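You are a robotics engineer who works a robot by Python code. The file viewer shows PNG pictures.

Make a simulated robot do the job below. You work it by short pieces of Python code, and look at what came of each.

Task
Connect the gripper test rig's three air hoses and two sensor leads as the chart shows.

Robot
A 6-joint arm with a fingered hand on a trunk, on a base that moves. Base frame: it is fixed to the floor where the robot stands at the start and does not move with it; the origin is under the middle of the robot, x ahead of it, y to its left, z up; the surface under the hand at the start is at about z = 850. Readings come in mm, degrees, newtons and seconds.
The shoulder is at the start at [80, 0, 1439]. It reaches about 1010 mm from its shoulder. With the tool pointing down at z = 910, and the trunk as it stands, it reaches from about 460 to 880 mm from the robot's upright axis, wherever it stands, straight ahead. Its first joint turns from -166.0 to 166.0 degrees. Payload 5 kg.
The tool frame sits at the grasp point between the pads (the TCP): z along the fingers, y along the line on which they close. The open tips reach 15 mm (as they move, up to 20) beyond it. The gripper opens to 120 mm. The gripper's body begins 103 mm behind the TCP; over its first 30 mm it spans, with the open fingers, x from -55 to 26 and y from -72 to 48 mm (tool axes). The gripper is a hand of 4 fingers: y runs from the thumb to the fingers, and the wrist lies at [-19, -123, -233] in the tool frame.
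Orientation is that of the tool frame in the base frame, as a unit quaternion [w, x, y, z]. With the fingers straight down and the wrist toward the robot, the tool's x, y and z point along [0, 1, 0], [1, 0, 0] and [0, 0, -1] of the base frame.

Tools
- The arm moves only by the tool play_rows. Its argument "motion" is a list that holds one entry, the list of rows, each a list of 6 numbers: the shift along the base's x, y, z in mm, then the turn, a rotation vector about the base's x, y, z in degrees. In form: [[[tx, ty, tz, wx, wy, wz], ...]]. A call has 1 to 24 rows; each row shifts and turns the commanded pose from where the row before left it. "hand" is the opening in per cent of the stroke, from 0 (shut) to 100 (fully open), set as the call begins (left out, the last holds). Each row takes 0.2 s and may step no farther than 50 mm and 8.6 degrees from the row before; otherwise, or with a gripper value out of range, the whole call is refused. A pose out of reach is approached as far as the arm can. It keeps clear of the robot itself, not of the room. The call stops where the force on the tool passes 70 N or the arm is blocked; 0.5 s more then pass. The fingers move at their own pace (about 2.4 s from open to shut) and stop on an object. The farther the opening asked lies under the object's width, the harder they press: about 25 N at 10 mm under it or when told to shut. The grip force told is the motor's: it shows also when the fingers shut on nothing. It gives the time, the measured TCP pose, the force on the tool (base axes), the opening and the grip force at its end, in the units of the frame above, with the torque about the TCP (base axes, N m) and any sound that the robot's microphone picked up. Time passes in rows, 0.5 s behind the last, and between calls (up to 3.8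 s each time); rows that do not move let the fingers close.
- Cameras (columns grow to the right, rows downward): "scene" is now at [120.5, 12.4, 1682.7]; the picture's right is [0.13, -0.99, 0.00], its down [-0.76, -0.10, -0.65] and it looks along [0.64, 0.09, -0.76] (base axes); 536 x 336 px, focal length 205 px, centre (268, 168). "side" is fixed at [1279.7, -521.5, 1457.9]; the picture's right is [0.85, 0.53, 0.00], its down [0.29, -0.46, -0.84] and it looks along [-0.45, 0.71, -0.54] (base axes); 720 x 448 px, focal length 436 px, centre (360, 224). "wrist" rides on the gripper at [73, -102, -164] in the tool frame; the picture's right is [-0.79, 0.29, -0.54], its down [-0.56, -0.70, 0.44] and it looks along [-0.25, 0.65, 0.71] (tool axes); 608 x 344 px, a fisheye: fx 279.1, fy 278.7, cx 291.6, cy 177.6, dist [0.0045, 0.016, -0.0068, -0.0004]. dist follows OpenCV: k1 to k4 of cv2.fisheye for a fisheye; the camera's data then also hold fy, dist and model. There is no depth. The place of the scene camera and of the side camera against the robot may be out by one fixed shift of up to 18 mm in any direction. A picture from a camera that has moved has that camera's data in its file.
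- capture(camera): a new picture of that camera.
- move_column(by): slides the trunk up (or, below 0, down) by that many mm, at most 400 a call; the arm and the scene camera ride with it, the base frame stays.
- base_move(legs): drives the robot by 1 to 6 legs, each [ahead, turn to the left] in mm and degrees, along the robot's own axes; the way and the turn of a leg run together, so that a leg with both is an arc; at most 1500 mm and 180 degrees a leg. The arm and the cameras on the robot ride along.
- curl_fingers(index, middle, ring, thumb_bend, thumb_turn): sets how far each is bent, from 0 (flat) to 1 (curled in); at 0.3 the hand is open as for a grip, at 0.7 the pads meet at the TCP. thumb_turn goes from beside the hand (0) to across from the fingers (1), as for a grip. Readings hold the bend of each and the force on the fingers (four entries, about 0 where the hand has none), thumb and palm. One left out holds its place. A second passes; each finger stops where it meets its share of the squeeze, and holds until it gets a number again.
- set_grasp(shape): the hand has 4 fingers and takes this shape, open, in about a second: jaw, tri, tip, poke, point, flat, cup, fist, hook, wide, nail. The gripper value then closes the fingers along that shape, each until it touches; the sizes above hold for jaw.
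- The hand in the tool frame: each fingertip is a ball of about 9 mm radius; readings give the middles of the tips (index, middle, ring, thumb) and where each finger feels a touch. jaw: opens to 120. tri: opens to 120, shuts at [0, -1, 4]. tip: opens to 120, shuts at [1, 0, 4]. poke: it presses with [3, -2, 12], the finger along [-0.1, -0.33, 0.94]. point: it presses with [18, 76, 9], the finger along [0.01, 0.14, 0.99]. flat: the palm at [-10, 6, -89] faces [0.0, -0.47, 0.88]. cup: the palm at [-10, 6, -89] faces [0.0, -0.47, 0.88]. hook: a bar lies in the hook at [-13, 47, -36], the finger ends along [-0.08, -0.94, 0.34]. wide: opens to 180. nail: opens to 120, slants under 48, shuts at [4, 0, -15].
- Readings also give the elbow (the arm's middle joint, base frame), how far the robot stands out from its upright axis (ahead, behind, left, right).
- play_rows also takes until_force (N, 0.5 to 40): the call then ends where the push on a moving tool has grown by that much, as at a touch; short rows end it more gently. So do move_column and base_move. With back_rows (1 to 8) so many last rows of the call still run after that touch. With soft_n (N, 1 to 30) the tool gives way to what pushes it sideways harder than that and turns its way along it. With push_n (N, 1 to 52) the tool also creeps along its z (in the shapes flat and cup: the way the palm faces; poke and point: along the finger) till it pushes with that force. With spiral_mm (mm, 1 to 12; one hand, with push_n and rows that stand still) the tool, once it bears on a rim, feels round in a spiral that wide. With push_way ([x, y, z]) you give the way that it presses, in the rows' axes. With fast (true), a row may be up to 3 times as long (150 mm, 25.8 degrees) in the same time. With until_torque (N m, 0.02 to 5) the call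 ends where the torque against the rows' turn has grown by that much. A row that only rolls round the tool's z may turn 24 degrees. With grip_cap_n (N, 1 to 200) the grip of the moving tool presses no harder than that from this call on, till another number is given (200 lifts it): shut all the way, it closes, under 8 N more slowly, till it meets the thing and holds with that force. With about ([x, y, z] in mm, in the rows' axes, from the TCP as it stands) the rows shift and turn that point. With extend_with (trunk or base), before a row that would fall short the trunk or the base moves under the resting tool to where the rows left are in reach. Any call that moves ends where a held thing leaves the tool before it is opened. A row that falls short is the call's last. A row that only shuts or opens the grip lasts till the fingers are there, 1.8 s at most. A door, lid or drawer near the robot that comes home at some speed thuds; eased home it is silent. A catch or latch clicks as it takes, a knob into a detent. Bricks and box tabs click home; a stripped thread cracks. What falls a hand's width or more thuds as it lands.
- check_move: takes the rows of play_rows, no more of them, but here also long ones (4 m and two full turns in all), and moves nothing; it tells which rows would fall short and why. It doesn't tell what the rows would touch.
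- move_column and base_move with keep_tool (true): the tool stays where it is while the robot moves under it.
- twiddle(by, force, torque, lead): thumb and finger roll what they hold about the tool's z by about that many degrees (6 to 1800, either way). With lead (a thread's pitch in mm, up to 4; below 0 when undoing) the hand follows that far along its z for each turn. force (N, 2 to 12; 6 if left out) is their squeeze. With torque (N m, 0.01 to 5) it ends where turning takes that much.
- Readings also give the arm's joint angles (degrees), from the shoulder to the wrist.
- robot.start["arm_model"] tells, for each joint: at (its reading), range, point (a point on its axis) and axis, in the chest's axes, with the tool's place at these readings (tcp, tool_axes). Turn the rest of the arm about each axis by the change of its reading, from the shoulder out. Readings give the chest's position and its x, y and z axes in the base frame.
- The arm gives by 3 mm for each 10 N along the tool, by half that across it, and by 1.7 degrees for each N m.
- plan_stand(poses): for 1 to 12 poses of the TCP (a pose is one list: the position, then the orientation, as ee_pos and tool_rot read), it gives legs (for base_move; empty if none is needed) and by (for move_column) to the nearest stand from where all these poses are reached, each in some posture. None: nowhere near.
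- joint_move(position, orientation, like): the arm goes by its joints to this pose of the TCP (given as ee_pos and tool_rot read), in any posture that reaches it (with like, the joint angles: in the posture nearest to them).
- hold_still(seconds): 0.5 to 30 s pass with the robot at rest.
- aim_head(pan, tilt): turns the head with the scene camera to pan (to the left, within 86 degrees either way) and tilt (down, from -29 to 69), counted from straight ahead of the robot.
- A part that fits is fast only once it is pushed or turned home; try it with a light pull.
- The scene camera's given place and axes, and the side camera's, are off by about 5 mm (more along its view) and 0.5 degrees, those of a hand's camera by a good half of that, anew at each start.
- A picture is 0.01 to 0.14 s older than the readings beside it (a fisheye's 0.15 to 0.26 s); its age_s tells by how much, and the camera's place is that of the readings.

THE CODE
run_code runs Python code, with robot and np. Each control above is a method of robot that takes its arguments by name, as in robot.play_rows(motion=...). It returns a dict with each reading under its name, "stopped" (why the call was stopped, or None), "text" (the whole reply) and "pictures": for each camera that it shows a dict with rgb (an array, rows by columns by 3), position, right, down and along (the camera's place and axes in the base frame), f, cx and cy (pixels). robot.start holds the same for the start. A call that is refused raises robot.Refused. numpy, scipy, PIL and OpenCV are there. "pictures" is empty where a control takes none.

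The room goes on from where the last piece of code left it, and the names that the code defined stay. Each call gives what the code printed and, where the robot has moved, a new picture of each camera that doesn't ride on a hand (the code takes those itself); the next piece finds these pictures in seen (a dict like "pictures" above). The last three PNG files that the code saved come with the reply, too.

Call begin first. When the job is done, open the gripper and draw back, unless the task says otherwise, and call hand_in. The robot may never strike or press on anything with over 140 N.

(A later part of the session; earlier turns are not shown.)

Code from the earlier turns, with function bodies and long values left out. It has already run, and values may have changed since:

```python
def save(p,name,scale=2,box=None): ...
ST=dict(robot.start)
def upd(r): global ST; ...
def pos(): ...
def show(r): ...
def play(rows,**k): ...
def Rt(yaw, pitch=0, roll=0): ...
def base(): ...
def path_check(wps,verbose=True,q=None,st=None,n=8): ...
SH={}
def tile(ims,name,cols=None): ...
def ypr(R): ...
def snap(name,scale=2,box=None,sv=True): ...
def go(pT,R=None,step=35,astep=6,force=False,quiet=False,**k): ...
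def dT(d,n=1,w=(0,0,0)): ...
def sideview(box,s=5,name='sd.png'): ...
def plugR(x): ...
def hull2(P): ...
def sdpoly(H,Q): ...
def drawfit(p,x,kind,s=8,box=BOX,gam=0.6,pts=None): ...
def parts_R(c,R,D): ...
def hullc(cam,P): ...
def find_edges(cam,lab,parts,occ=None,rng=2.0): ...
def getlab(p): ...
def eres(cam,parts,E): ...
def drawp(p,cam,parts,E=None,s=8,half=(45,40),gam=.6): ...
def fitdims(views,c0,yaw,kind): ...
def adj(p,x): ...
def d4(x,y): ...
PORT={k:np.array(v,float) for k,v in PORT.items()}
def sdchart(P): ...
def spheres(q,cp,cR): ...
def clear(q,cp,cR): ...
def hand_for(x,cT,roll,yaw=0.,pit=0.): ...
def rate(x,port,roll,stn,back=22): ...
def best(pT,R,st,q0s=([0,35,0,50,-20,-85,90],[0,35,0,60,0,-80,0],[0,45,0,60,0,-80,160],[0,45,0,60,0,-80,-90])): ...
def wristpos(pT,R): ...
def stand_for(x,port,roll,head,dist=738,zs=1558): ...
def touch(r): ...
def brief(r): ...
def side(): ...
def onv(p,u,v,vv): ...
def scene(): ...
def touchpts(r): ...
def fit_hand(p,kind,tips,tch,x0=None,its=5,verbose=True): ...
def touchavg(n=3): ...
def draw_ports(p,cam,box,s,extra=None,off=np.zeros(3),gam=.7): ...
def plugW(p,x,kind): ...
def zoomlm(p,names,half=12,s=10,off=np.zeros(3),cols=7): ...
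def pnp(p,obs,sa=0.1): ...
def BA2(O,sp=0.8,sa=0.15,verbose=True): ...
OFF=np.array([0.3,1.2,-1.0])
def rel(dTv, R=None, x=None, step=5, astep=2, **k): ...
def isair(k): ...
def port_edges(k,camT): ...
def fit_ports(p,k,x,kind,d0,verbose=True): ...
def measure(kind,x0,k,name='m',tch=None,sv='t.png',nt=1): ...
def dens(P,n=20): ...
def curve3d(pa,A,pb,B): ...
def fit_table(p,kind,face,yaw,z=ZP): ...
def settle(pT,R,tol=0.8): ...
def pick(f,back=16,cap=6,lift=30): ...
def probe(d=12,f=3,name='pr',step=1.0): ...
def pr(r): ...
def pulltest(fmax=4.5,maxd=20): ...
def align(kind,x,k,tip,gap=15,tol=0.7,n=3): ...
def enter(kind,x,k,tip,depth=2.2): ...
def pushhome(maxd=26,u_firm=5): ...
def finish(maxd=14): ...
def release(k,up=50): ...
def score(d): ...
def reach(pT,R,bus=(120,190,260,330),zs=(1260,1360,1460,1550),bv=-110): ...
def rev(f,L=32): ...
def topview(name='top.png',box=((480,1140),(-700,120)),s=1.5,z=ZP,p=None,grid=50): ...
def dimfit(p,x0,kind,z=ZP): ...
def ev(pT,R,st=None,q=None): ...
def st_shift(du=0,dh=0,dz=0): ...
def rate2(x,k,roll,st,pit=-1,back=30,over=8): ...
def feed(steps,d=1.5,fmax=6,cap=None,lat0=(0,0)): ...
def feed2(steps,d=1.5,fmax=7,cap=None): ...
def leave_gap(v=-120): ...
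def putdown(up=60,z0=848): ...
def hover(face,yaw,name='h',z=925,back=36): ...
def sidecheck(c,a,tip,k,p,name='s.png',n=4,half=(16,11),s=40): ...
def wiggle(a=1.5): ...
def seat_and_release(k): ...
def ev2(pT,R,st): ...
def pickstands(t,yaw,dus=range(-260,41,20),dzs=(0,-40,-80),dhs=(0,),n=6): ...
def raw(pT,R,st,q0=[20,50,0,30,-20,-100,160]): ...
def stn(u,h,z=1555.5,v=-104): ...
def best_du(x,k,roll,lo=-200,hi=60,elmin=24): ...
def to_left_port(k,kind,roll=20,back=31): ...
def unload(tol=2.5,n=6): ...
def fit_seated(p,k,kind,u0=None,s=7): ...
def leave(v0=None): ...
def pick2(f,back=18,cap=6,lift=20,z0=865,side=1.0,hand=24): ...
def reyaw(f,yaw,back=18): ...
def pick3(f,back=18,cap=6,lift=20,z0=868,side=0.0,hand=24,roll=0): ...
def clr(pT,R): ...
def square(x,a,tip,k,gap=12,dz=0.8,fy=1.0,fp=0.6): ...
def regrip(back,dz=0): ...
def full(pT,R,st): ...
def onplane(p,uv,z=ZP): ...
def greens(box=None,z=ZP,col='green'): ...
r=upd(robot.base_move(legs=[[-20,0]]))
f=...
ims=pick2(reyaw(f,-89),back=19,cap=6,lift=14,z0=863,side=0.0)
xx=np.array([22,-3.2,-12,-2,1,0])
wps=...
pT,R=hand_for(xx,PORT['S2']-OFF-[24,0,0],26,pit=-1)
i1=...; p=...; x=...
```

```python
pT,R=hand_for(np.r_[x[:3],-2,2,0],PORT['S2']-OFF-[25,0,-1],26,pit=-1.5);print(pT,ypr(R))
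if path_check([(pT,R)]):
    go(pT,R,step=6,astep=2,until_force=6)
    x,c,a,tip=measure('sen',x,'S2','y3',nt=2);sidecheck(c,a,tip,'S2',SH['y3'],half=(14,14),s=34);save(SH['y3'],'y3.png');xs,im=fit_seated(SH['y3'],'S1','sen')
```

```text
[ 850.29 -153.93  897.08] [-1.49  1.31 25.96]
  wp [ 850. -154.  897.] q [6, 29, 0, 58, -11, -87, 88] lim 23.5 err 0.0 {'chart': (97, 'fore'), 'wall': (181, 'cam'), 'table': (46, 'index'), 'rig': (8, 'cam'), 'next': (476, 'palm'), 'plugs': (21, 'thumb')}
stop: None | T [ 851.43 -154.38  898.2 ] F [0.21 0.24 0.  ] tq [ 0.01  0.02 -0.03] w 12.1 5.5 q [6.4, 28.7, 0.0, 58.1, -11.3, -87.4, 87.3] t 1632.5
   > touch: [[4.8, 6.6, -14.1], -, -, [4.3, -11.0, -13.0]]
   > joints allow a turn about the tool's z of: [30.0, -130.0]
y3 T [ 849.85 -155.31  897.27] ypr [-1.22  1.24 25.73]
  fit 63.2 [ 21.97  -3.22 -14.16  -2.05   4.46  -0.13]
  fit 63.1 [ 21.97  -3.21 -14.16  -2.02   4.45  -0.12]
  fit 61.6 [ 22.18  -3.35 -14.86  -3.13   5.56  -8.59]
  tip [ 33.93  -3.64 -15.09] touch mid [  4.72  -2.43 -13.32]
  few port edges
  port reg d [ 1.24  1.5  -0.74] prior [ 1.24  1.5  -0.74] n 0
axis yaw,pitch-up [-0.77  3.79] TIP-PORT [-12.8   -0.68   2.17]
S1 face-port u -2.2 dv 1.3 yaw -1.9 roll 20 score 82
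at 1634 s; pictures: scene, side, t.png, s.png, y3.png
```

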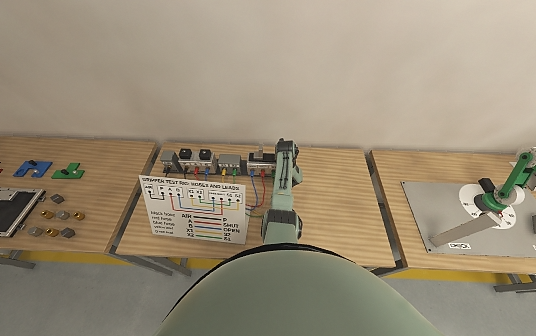

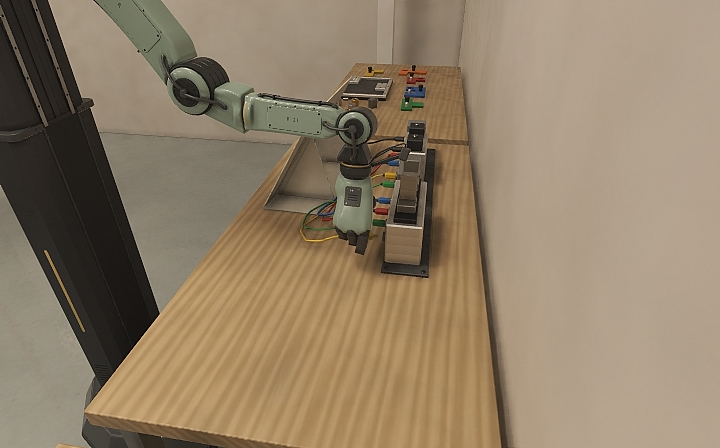

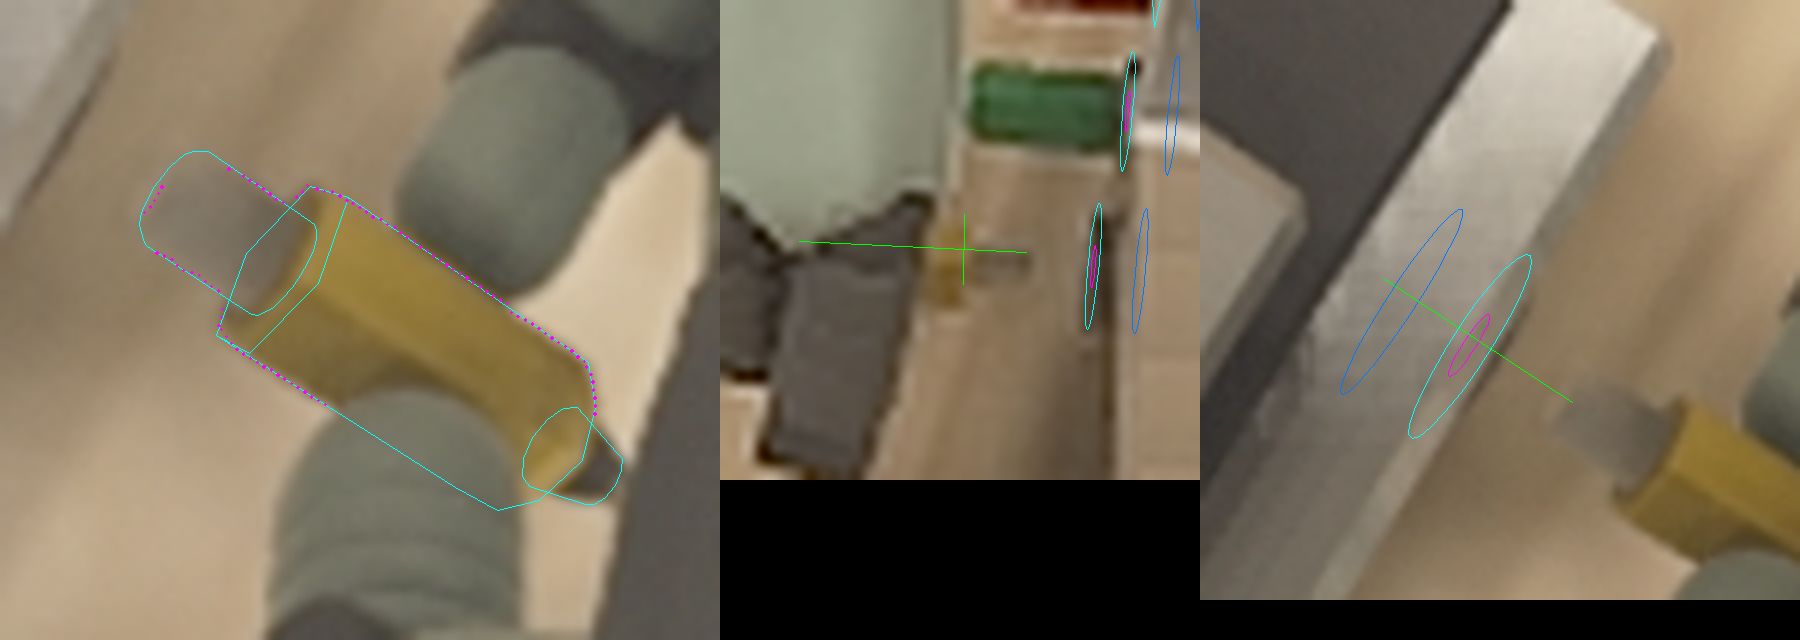

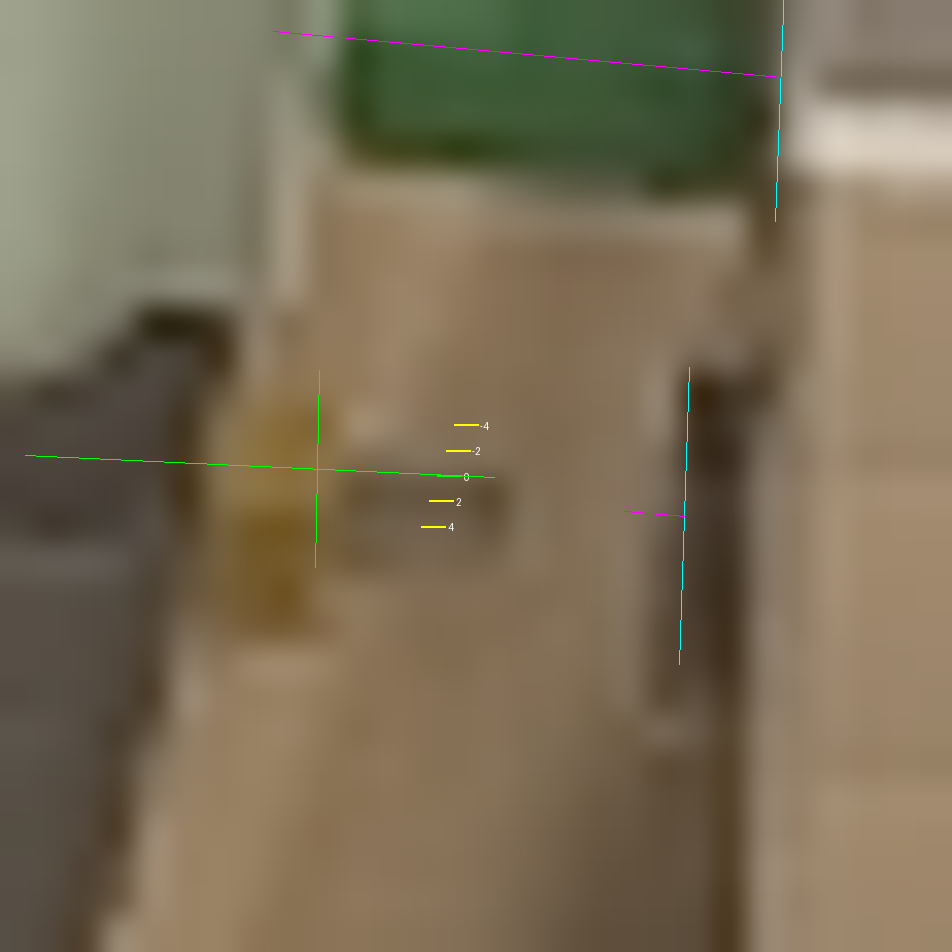

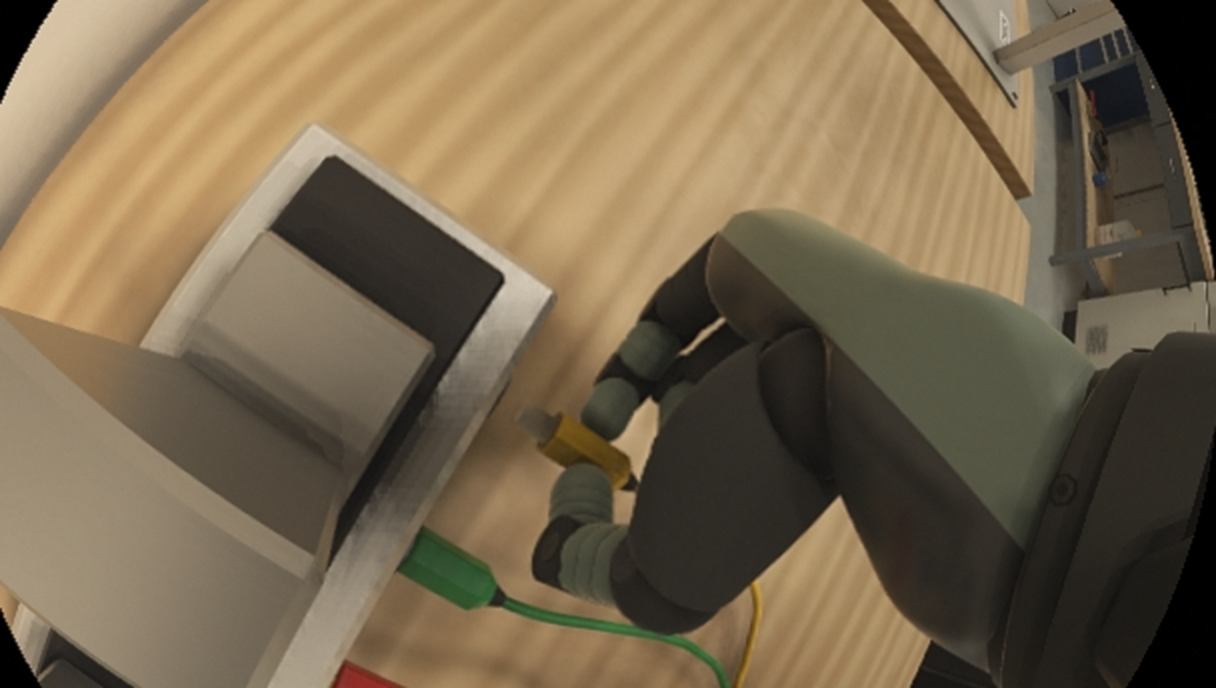

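```python
r=play(dT([6,1.7,-0.7],3)+[[0]*6]*2);pr(r)
x,c,a,tip=measure('sen',x,'S2','y4',nt=1);sidecheck(c,a,tip,'S2',SH['y4'],half=(18,18),s=26);xs,im=fit_seated(SH['y4'],'S1','sen')
```

```text
u 856.6 F [ 0.17 -0.14 -0.09] w 11.5 6.1 ff [5.0, 0.0, 0.0, 0.0, 4.5, 0.1] ['touch: [[4.8, 6.6, -13.5], -, -, [3.4, -10.6, -12.9]]']
y4 T [ 856.61 -152.36  897.35] ypr [-1.19  1.24 25.8 ]
  fit 66.8 [ 21.51  -2.97 -11.36  -0.04  -3.92   2.77]
  fit 66.8 [ 21.51  -2.98 -11.38  -0.06  -3.88   2.79]
  fit 66.7 [ 21.56  -3.09 -11.91  -2.05  -1.93  -8.25]
  tip [ 33.48  -2.98 -10.54] touch mid [  4.25  -2.28 -13.72]
  few port edges
  port reg d [ 0.29  1.72 -1.22] prior [ 0.29  1.72 -1.22] n 0
axis yaw,pitch-up [ 1.1  -4.63] TIP-PORT [-7.5   3.87 -2.62]
S1 face-port u -1.6 dv 2.4 yaw -2.1 roll 20 score 82
at 1636 s; pictures: scene, side, t.png, s.png
```

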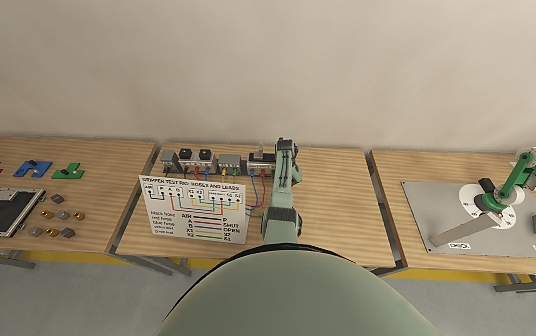

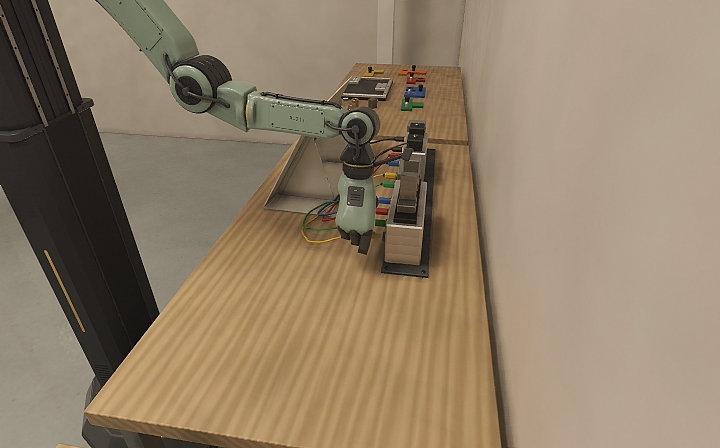

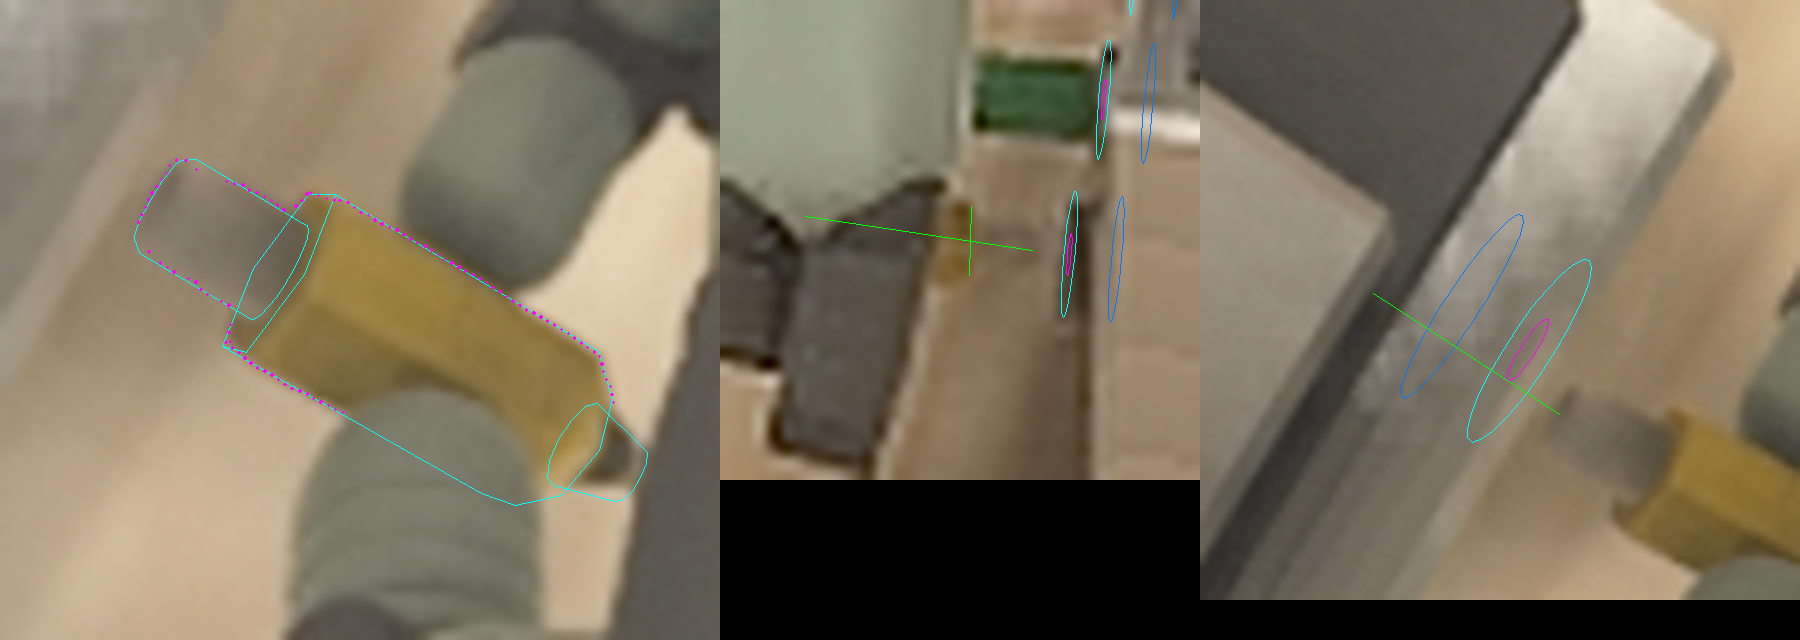

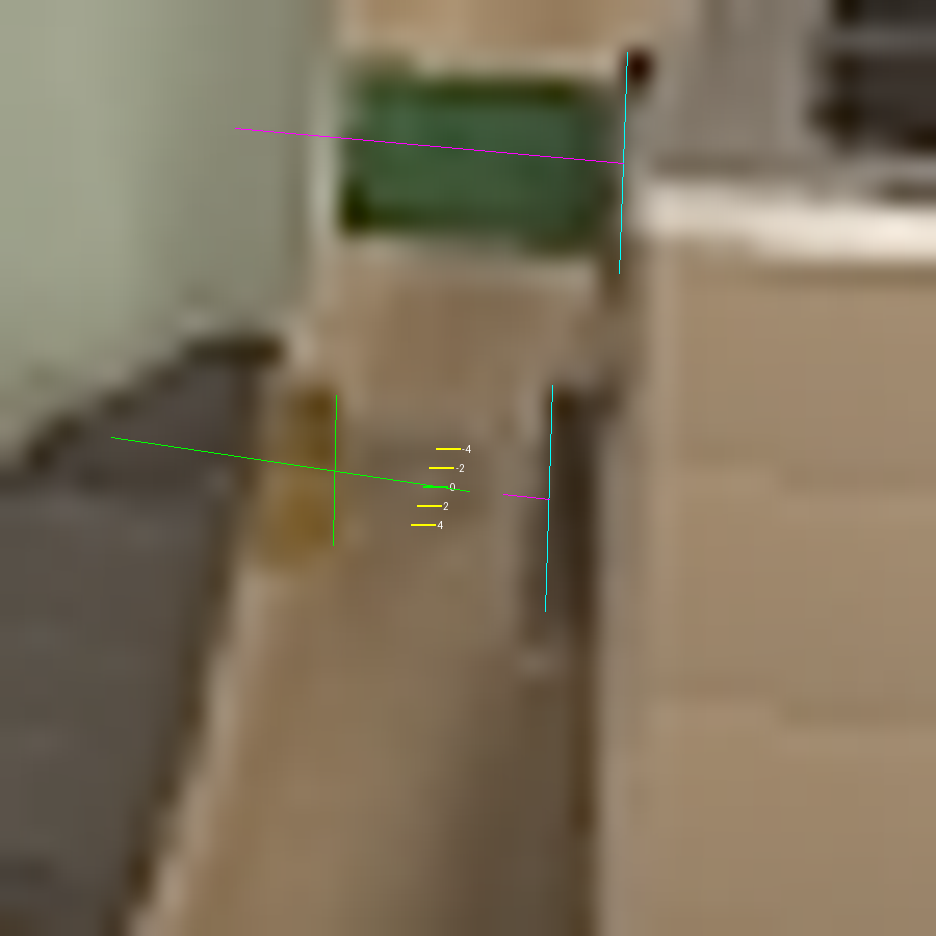

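```python
r=play(dT([2.5,-1.5,-0.6],2)+dT([4.2,0,0],4)+[[0]*6]*2);pr(r)
r=feed2(4,d=1.2,fmax=3.8,cap=8)
p=snap('y5',sv=False);p['ee']=pos();xs,im=fit_seated(p,'S2','sen',u0=-10);im.save('t2.png');xs1,im=fit_seated(p,'S1','sen')
sidecheck(PORT['S2']+[xs[0],0,0],np.array([1.,0,0]),PORT['S2']+[xs[0]+12,0,0],'S2',p,half=(18,18),s=26)
```

```text
u 863.3 F [-0.1   0.28  0.04] w 11.4 5.7 ff [4.7, 0.1, 0.0, 0.0, 4.3, 0.1] ['touch: [[5.3, 7.0, -14.3], -, -, [3.8, -10.6, -13.3]]']
u 861.8 F [-0.66 -0.17  0.1 ] w 11.0 7.6 ff [6.0, 0.0, 0.1, 0.0, 6.0, 0.0] ['touch: [[4.9, 7.3, -12.9], -, -, [3.6, -9.9, -14.3]]']
u 864.7 F [-1.82 -0.33  0.03] w 10.9 7.9 ff [6.2, 0.0, 0.1, 0.0, 5.9, 0.1] ['touch: [[5.3, 7.2, -13.0], -, -, [3.6, -9.6, -13.6]]']
u 865.1 F [-3.46 -0.25 -0.15] w 10.9 8.3 ff [6.2, 0.0, 0.1, 0.0, 5.6, 0.0] ['touch: [[4.7, 7.3, -13.3], -, -, [3.5, -10.0, -14.2]]']
u 865.6 F [-3.98 -0.57 -0.02] w 10.5 7.4 ff [6.2, 0.0, 0.0, 0.0, 5.8, 0.0] ['touch: [[5.2, 6.6, -13.5], -, -, [4.5, -9.8, -13.4]]']
y5 T [ 866.57 -153.77  896.42] ypr [-1.38  1.21 25.79]
S2 face-port u -9.4 dv 1.9 yaw 1.3 roll 28 score 41
S1 face-port u -1.7 dv 2.1 yaw -2.6 roll 22 score 69
at 1643 s; pictures: scene, side, t.png, t2.png, s.png
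```

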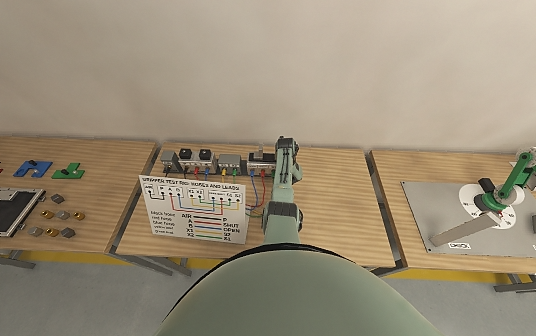

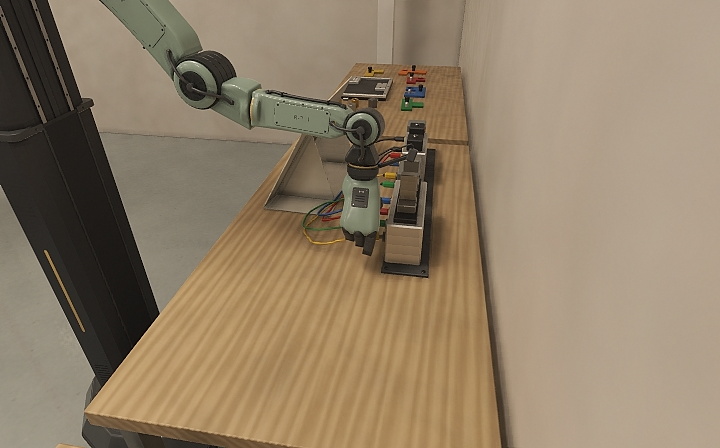

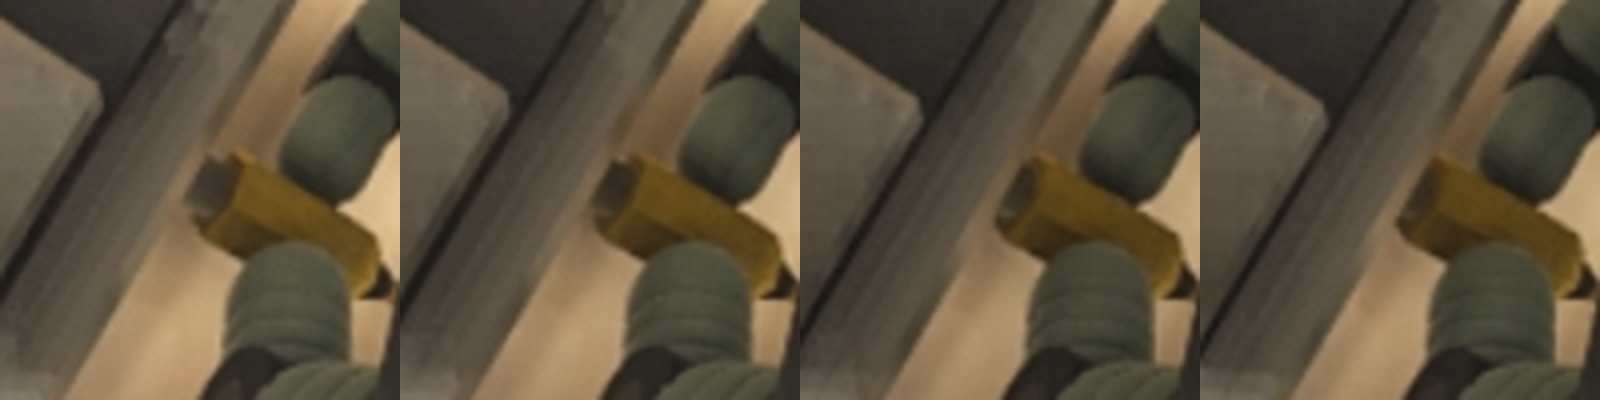

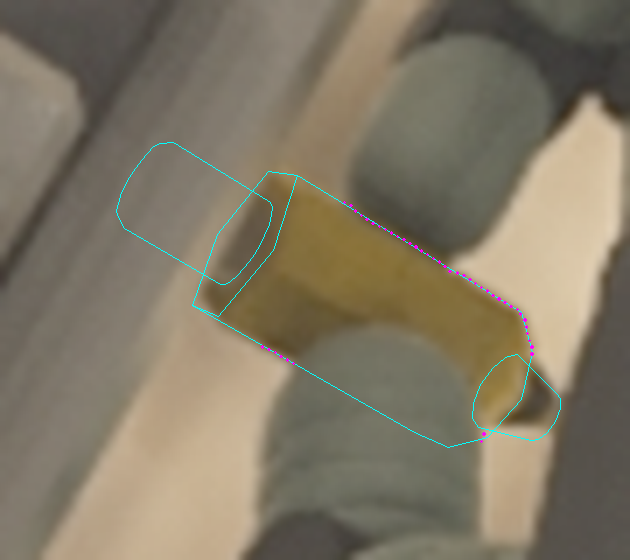

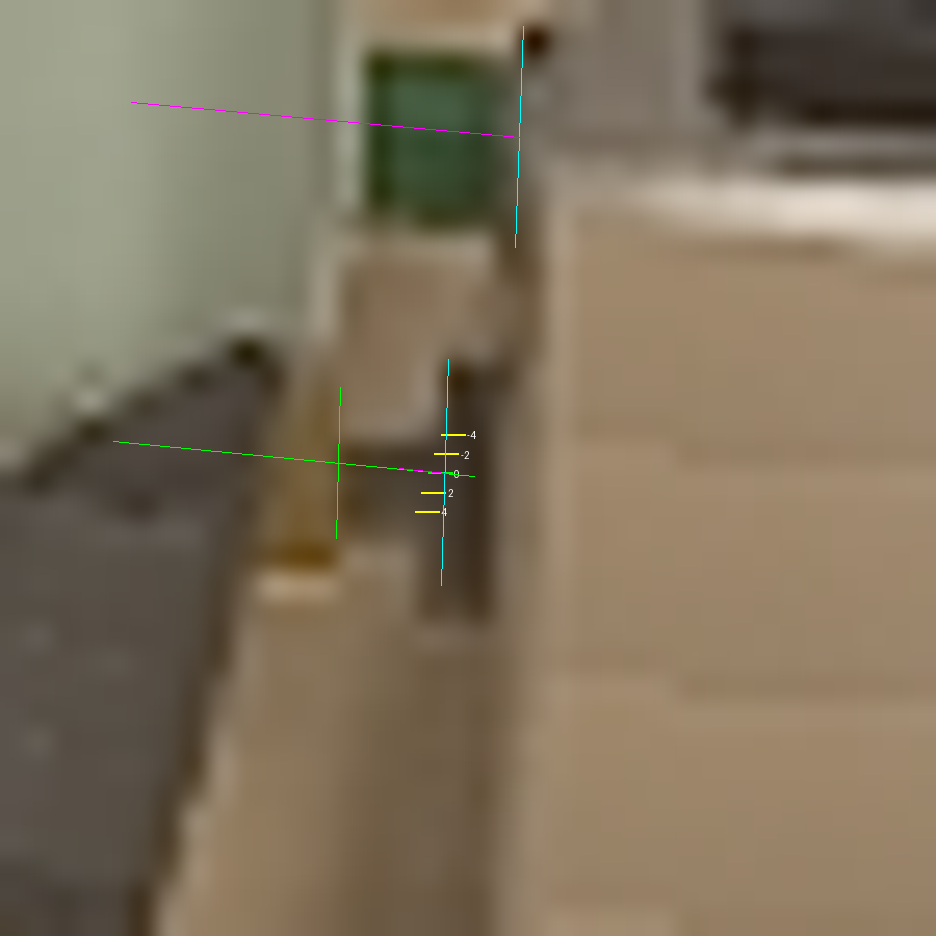

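```python
r=play([[0]*6]*3,hand=0,grip_cap_n=17);pr(r)
r=feed2(8,d=1.5,fmax=10.5)
p=snap('y6',sv=False);p['ee']=pos();xs,im=fit_seated(p,'S2','sen',u0=-6);im.save('t2.png');sideview((350,205,410,255),14)
```

```text
u 865.6 F [-4.21 -0.29 -0.1 ] w 8.6 17.0 ff [13.1, 0.1, 0.0, 0.1, 13.3, 0.0] ['touch: [[4.0, 5.8, -11.6], -, -, [3.3, -9.8, -14.1]]']
u 868.4 F [-4.28 -0.25  0.46] w 8.5 16.7 ff [12.6, 0.0, 0.1, 0.0, 13.4, 0.1] ['touch: [[4.9, 5.7, -11.7], -, -, [4.3, -10.7, -13.4]]']
u 868.9 F [-7.26 -0.12  0.49] w 8.4 17.1 ff [12.5, 0.1, 0.0, 0.0, 13.3, 0.1] ['touch: [[3.8, 5.2, -12.2], -, -, [4.2, -10.0, -13.9]]']
u 868.8 F [-9.25 -0.43  1.23] w 8.4 17.2 ff [12.5, 0.1, 0.1, 0.0, 13.7, 0.0] ['touch: [[3.6, 6.1, -12.8], -, -, [3.0, -10.0, -13.5]]']
u 869.6 F [-10.95  -0.22   1.42] w 8.4 17.1 ff [12.8, 0.0, 0.0, 0.0, 13.4, 0.0] ['touch: [[3.6, 5.8, -11.9], -, -, [3.2, -9.7, -13.5]]']
y6 T [ 869.87 -153.89  896.98] ypr [-1.44  1.19 25.8 ]
S2 face-port u -6.5 dv 0.9 yaw 0.6 roll 19 score 42
at 1649 s; pictures: scene, side, t.png, t2.png, sd.png
```

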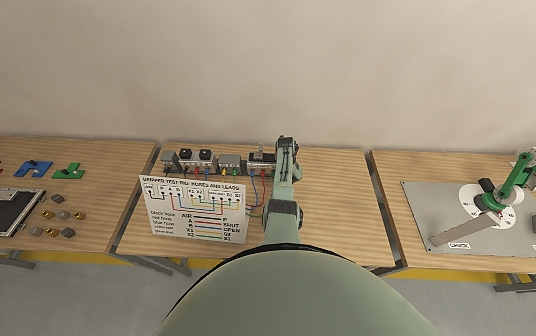

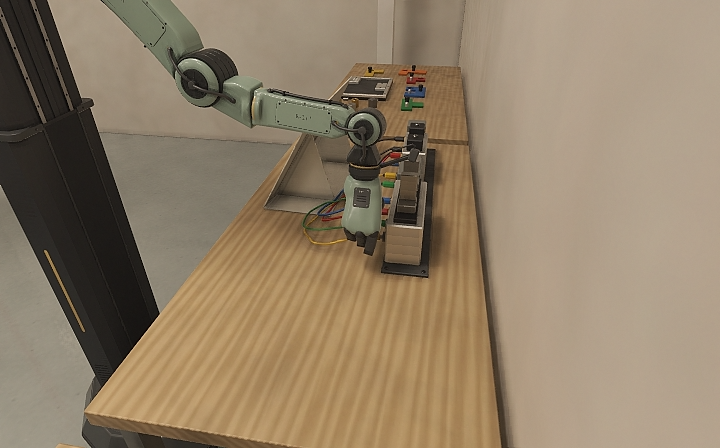

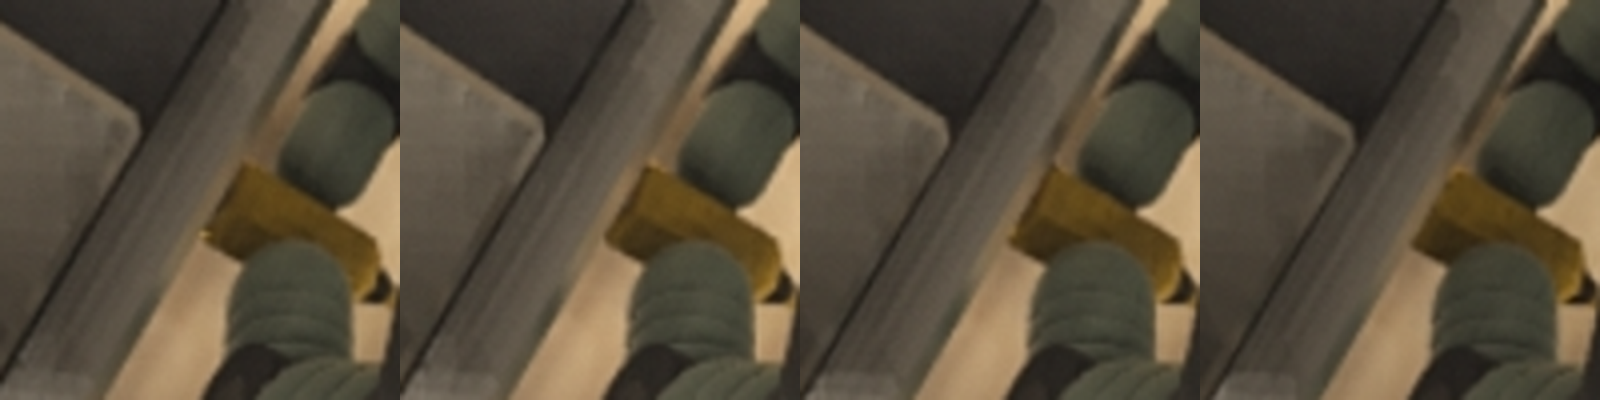

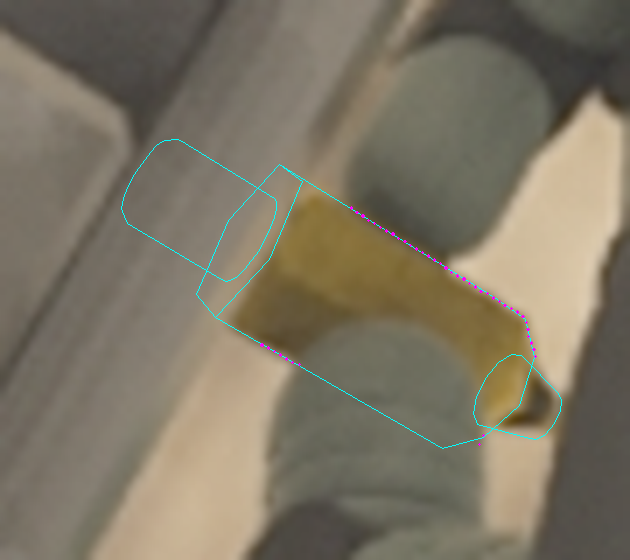

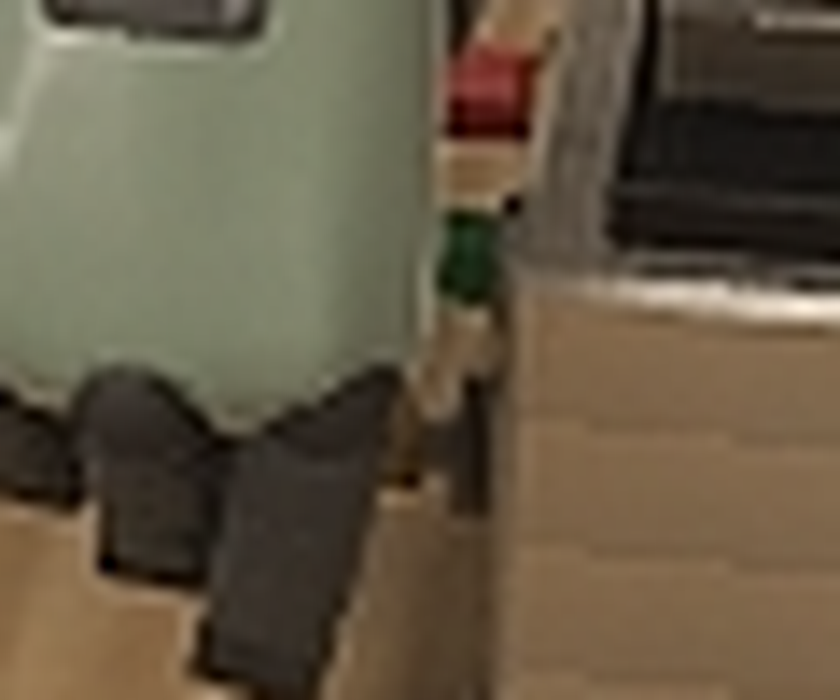

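```python
r=play([[0]*6]*3,hand=0,grip_cap_n=40);pr(r)
r=feed2(8,d=1.5,fmax=20)
```

```text
u 870.3 F [-10.58  -0.55   1.85] w 7.1 24.6 ff [21.5, 0.0, 0.1, 0.1, 23.8, 0.1] ['touch: [[4.2, 6.4, -11.1], -, -, [1.8, -10.4, -12.2]]']
u 870.4 F [-11.61  -1.19   2.42] w 7.0 24.7 ff [21.5, 0.0, 0.0, 0.1, 24.4, 0.0] ['touch: [[3.6, 6.1, -10.1], -, -, [2.2, -9.9, -11.6]]']
u 871.3 F [-15.2   -0.56   1.84] w 7.0 25.0 ff [22.4, 0.0, 0.1, 0.0, 25.0, 0.1] ['touch: [[3.5, 6.2, -9.8], -, -, [2.1, -10.7, -12.2]]']
u 872.2 F [-17.3   -0.25   2.67] w 7.2 25.0 ff [22.4, 0.1, 0.0, 0.0, 24.8, 0.0] ['touch: [[3.2, 5.6, -10.0], -, -, [1.7, -9.8, -11.6]]']
u 875.9 F [-12.32  -0.74   2.1 ] w 7.3 24.7 ff [22.2, 0.1, 0.0, 0.0, 23.9, 0.0] ['touch: [[3.8, 5.9, -10.8], -, -, [2.3, -10.2, -11.6]]', 'heard: snap']
at 1654 s; pictures: scene, side, t.png
```

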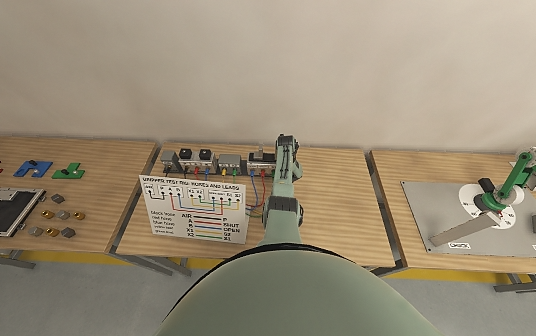

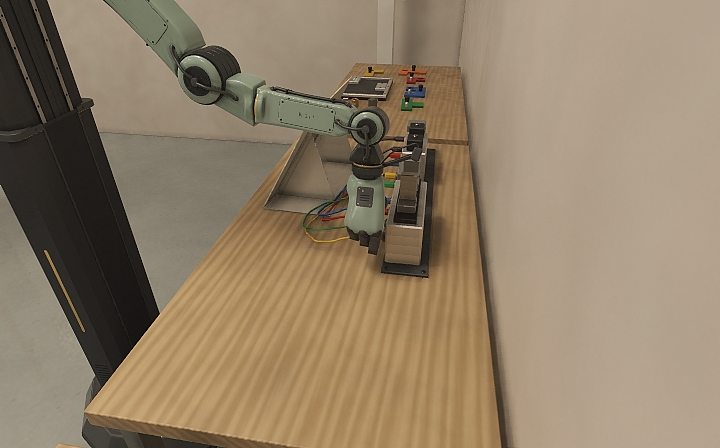

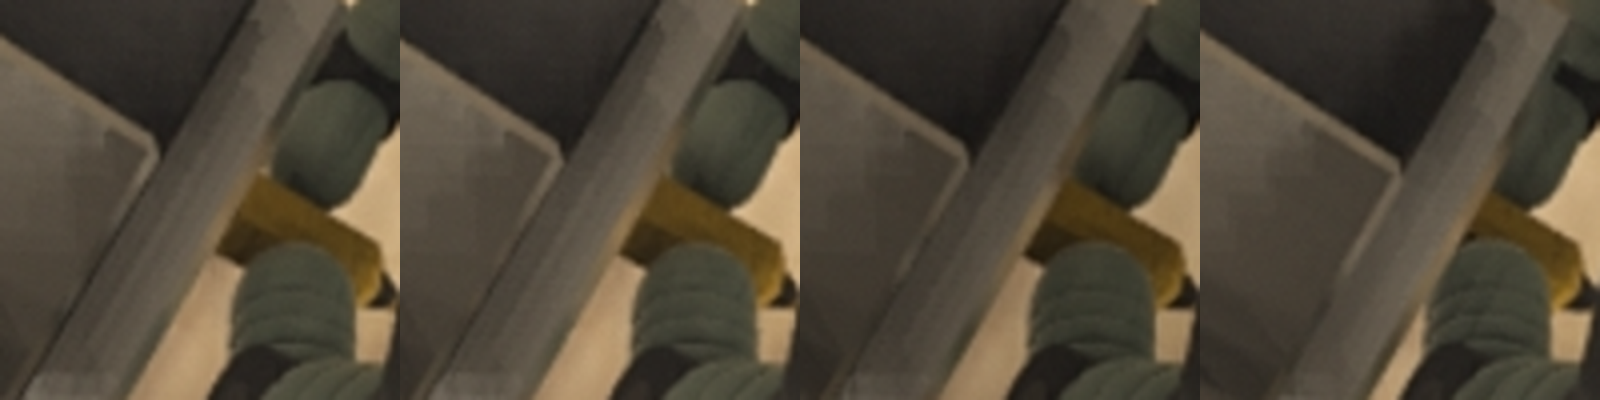

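```python
r=feed2(4,d=1.5,fmax=15)
ok=seat_and_release('S2')
go([835,-160,950],Rt(0,-4,20),step=10)
p=snap('y7');p['ee']=pos();xs,im=fit_seated(p,'S2','sen');xs2,im2=fit_seated(p,'S1','sen');tile([im,im2],'t2.png',2)
```

```text
u 876.0 F [-13.85  -0.25   2.49] w 7.3 24.7 ff [21.9, 0.0, 0.0, 0.0, 24.8, 0.0] ['touch: [[3.6, 6.3, -10.6], -, -, [2.2, -10.5, -10.8]]']
u 876.0 F [-16.76  -0.15   2.97] w 7.3 25.1 ff [21.8, 0.0, 0.0, 0.1, 25.3, 0.0] ['touch: [[3.8, 4.4, -9.9], -, -, [1.7, -9.6, -10.7]]']
u 878.5 F [-15.22   0.03   4.2 ] w 6.5 24.7 ff [24.7, 0.0, 0.1, 0.1, 27.0, 0.1] ['touch: [[2.1, 5.7, -9.4], -, -, [0.1, -10.0, -10.3]]']
u 878.5 F [-12.25   0.18   3.15] w 6.2 25.4 ff [24.1, 0.1, 0.1, 0.0, 26.0, 0.1] ['touch: [[1.9, 5.9, -8.5], -, -, [-0.2, -9.8, -9.1]]']
u 878.3 F [-6.9   0.27  1.43] w 6.1 24.7 ff [24.2, 0.1, 0.0, 0.0, 24.8, 0.1] ['touch: [[2.4, 5.6, -9.0], -, -, [0.2, -9.8, -9.7]]']
u 878.4 F [-4.71  0.22  0.49] w 6.1 24.9 ff [24.1, 0.0, 0.1, 0.0, 24.5, 0.0] ['touch: [[1.5, 5.7, -9.6], -, -, [0.2, -9.1, -10.0]]']
u 877.9 F [1.38 0.02 0.34] w 6.1 25.0 ff [24.2, 0.0, 0.0, 0.0, 25.2, 0.0] ['touch: [[2.3, 5.2, -9.2], -, -, [0.3, -10.4, -10.3]]']
u 876.6 F [ 5.51 -0.1   0.55] w 6.1 24.7 ff [23.8, 0.0, 0.0, 0.1, 24.4, 0.1] ['touch: [[2.1, 5.0, -8.8], -, -, [-0.3, -9.6, -9.8]]']
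u 876.7 F [2.74 0.44 1.93] w 6.1 25.5 ff [23.8, 0.0, 0.1, 0.1, 25.3, 0.0] ['touch: [[2.4, 5.1, -8.4], -, -, [0.1, -9.7, -10.1]]']
holds True
u 877.6 F [ 0.66 -0.02  0.6 ] w 24.8 0.1 ff [0.0, 0.0, 0.0, 0.0, 0.0, 0.0] []
u 852.6 F [ 1.08 -0.01  0.2 ] w 24.8 0.0 ff [0.0, 0.1, 0.1, 0.1, 0.1, 0.1] []
stop: None | T [ 836.55 -160.77  948.7 ] F [-0.41  0.06  0.1 ] tq [-0.01  0.    0.02] w 24.8 0.1 q [4.3, 21.8, 0.0, 77.2, -17.2, -94.7, 87.9] t 1667.8
   > joints allow a turn about the tool's z of: [60.0, -170.0]
y7 T [ 835.74 -159.57  950.8 ] ypr [ 0.11 -4.03 19.83]
S2 face-port u -2.1 dv 1.5 yaw -0.8 roll 24 score 46
S1 face-port u -1.7 dv 1.9 yaw -2.2 roll 22 score 57
at 1668 s; pictures: scene, side, t.png, y7.png, t2.png
```

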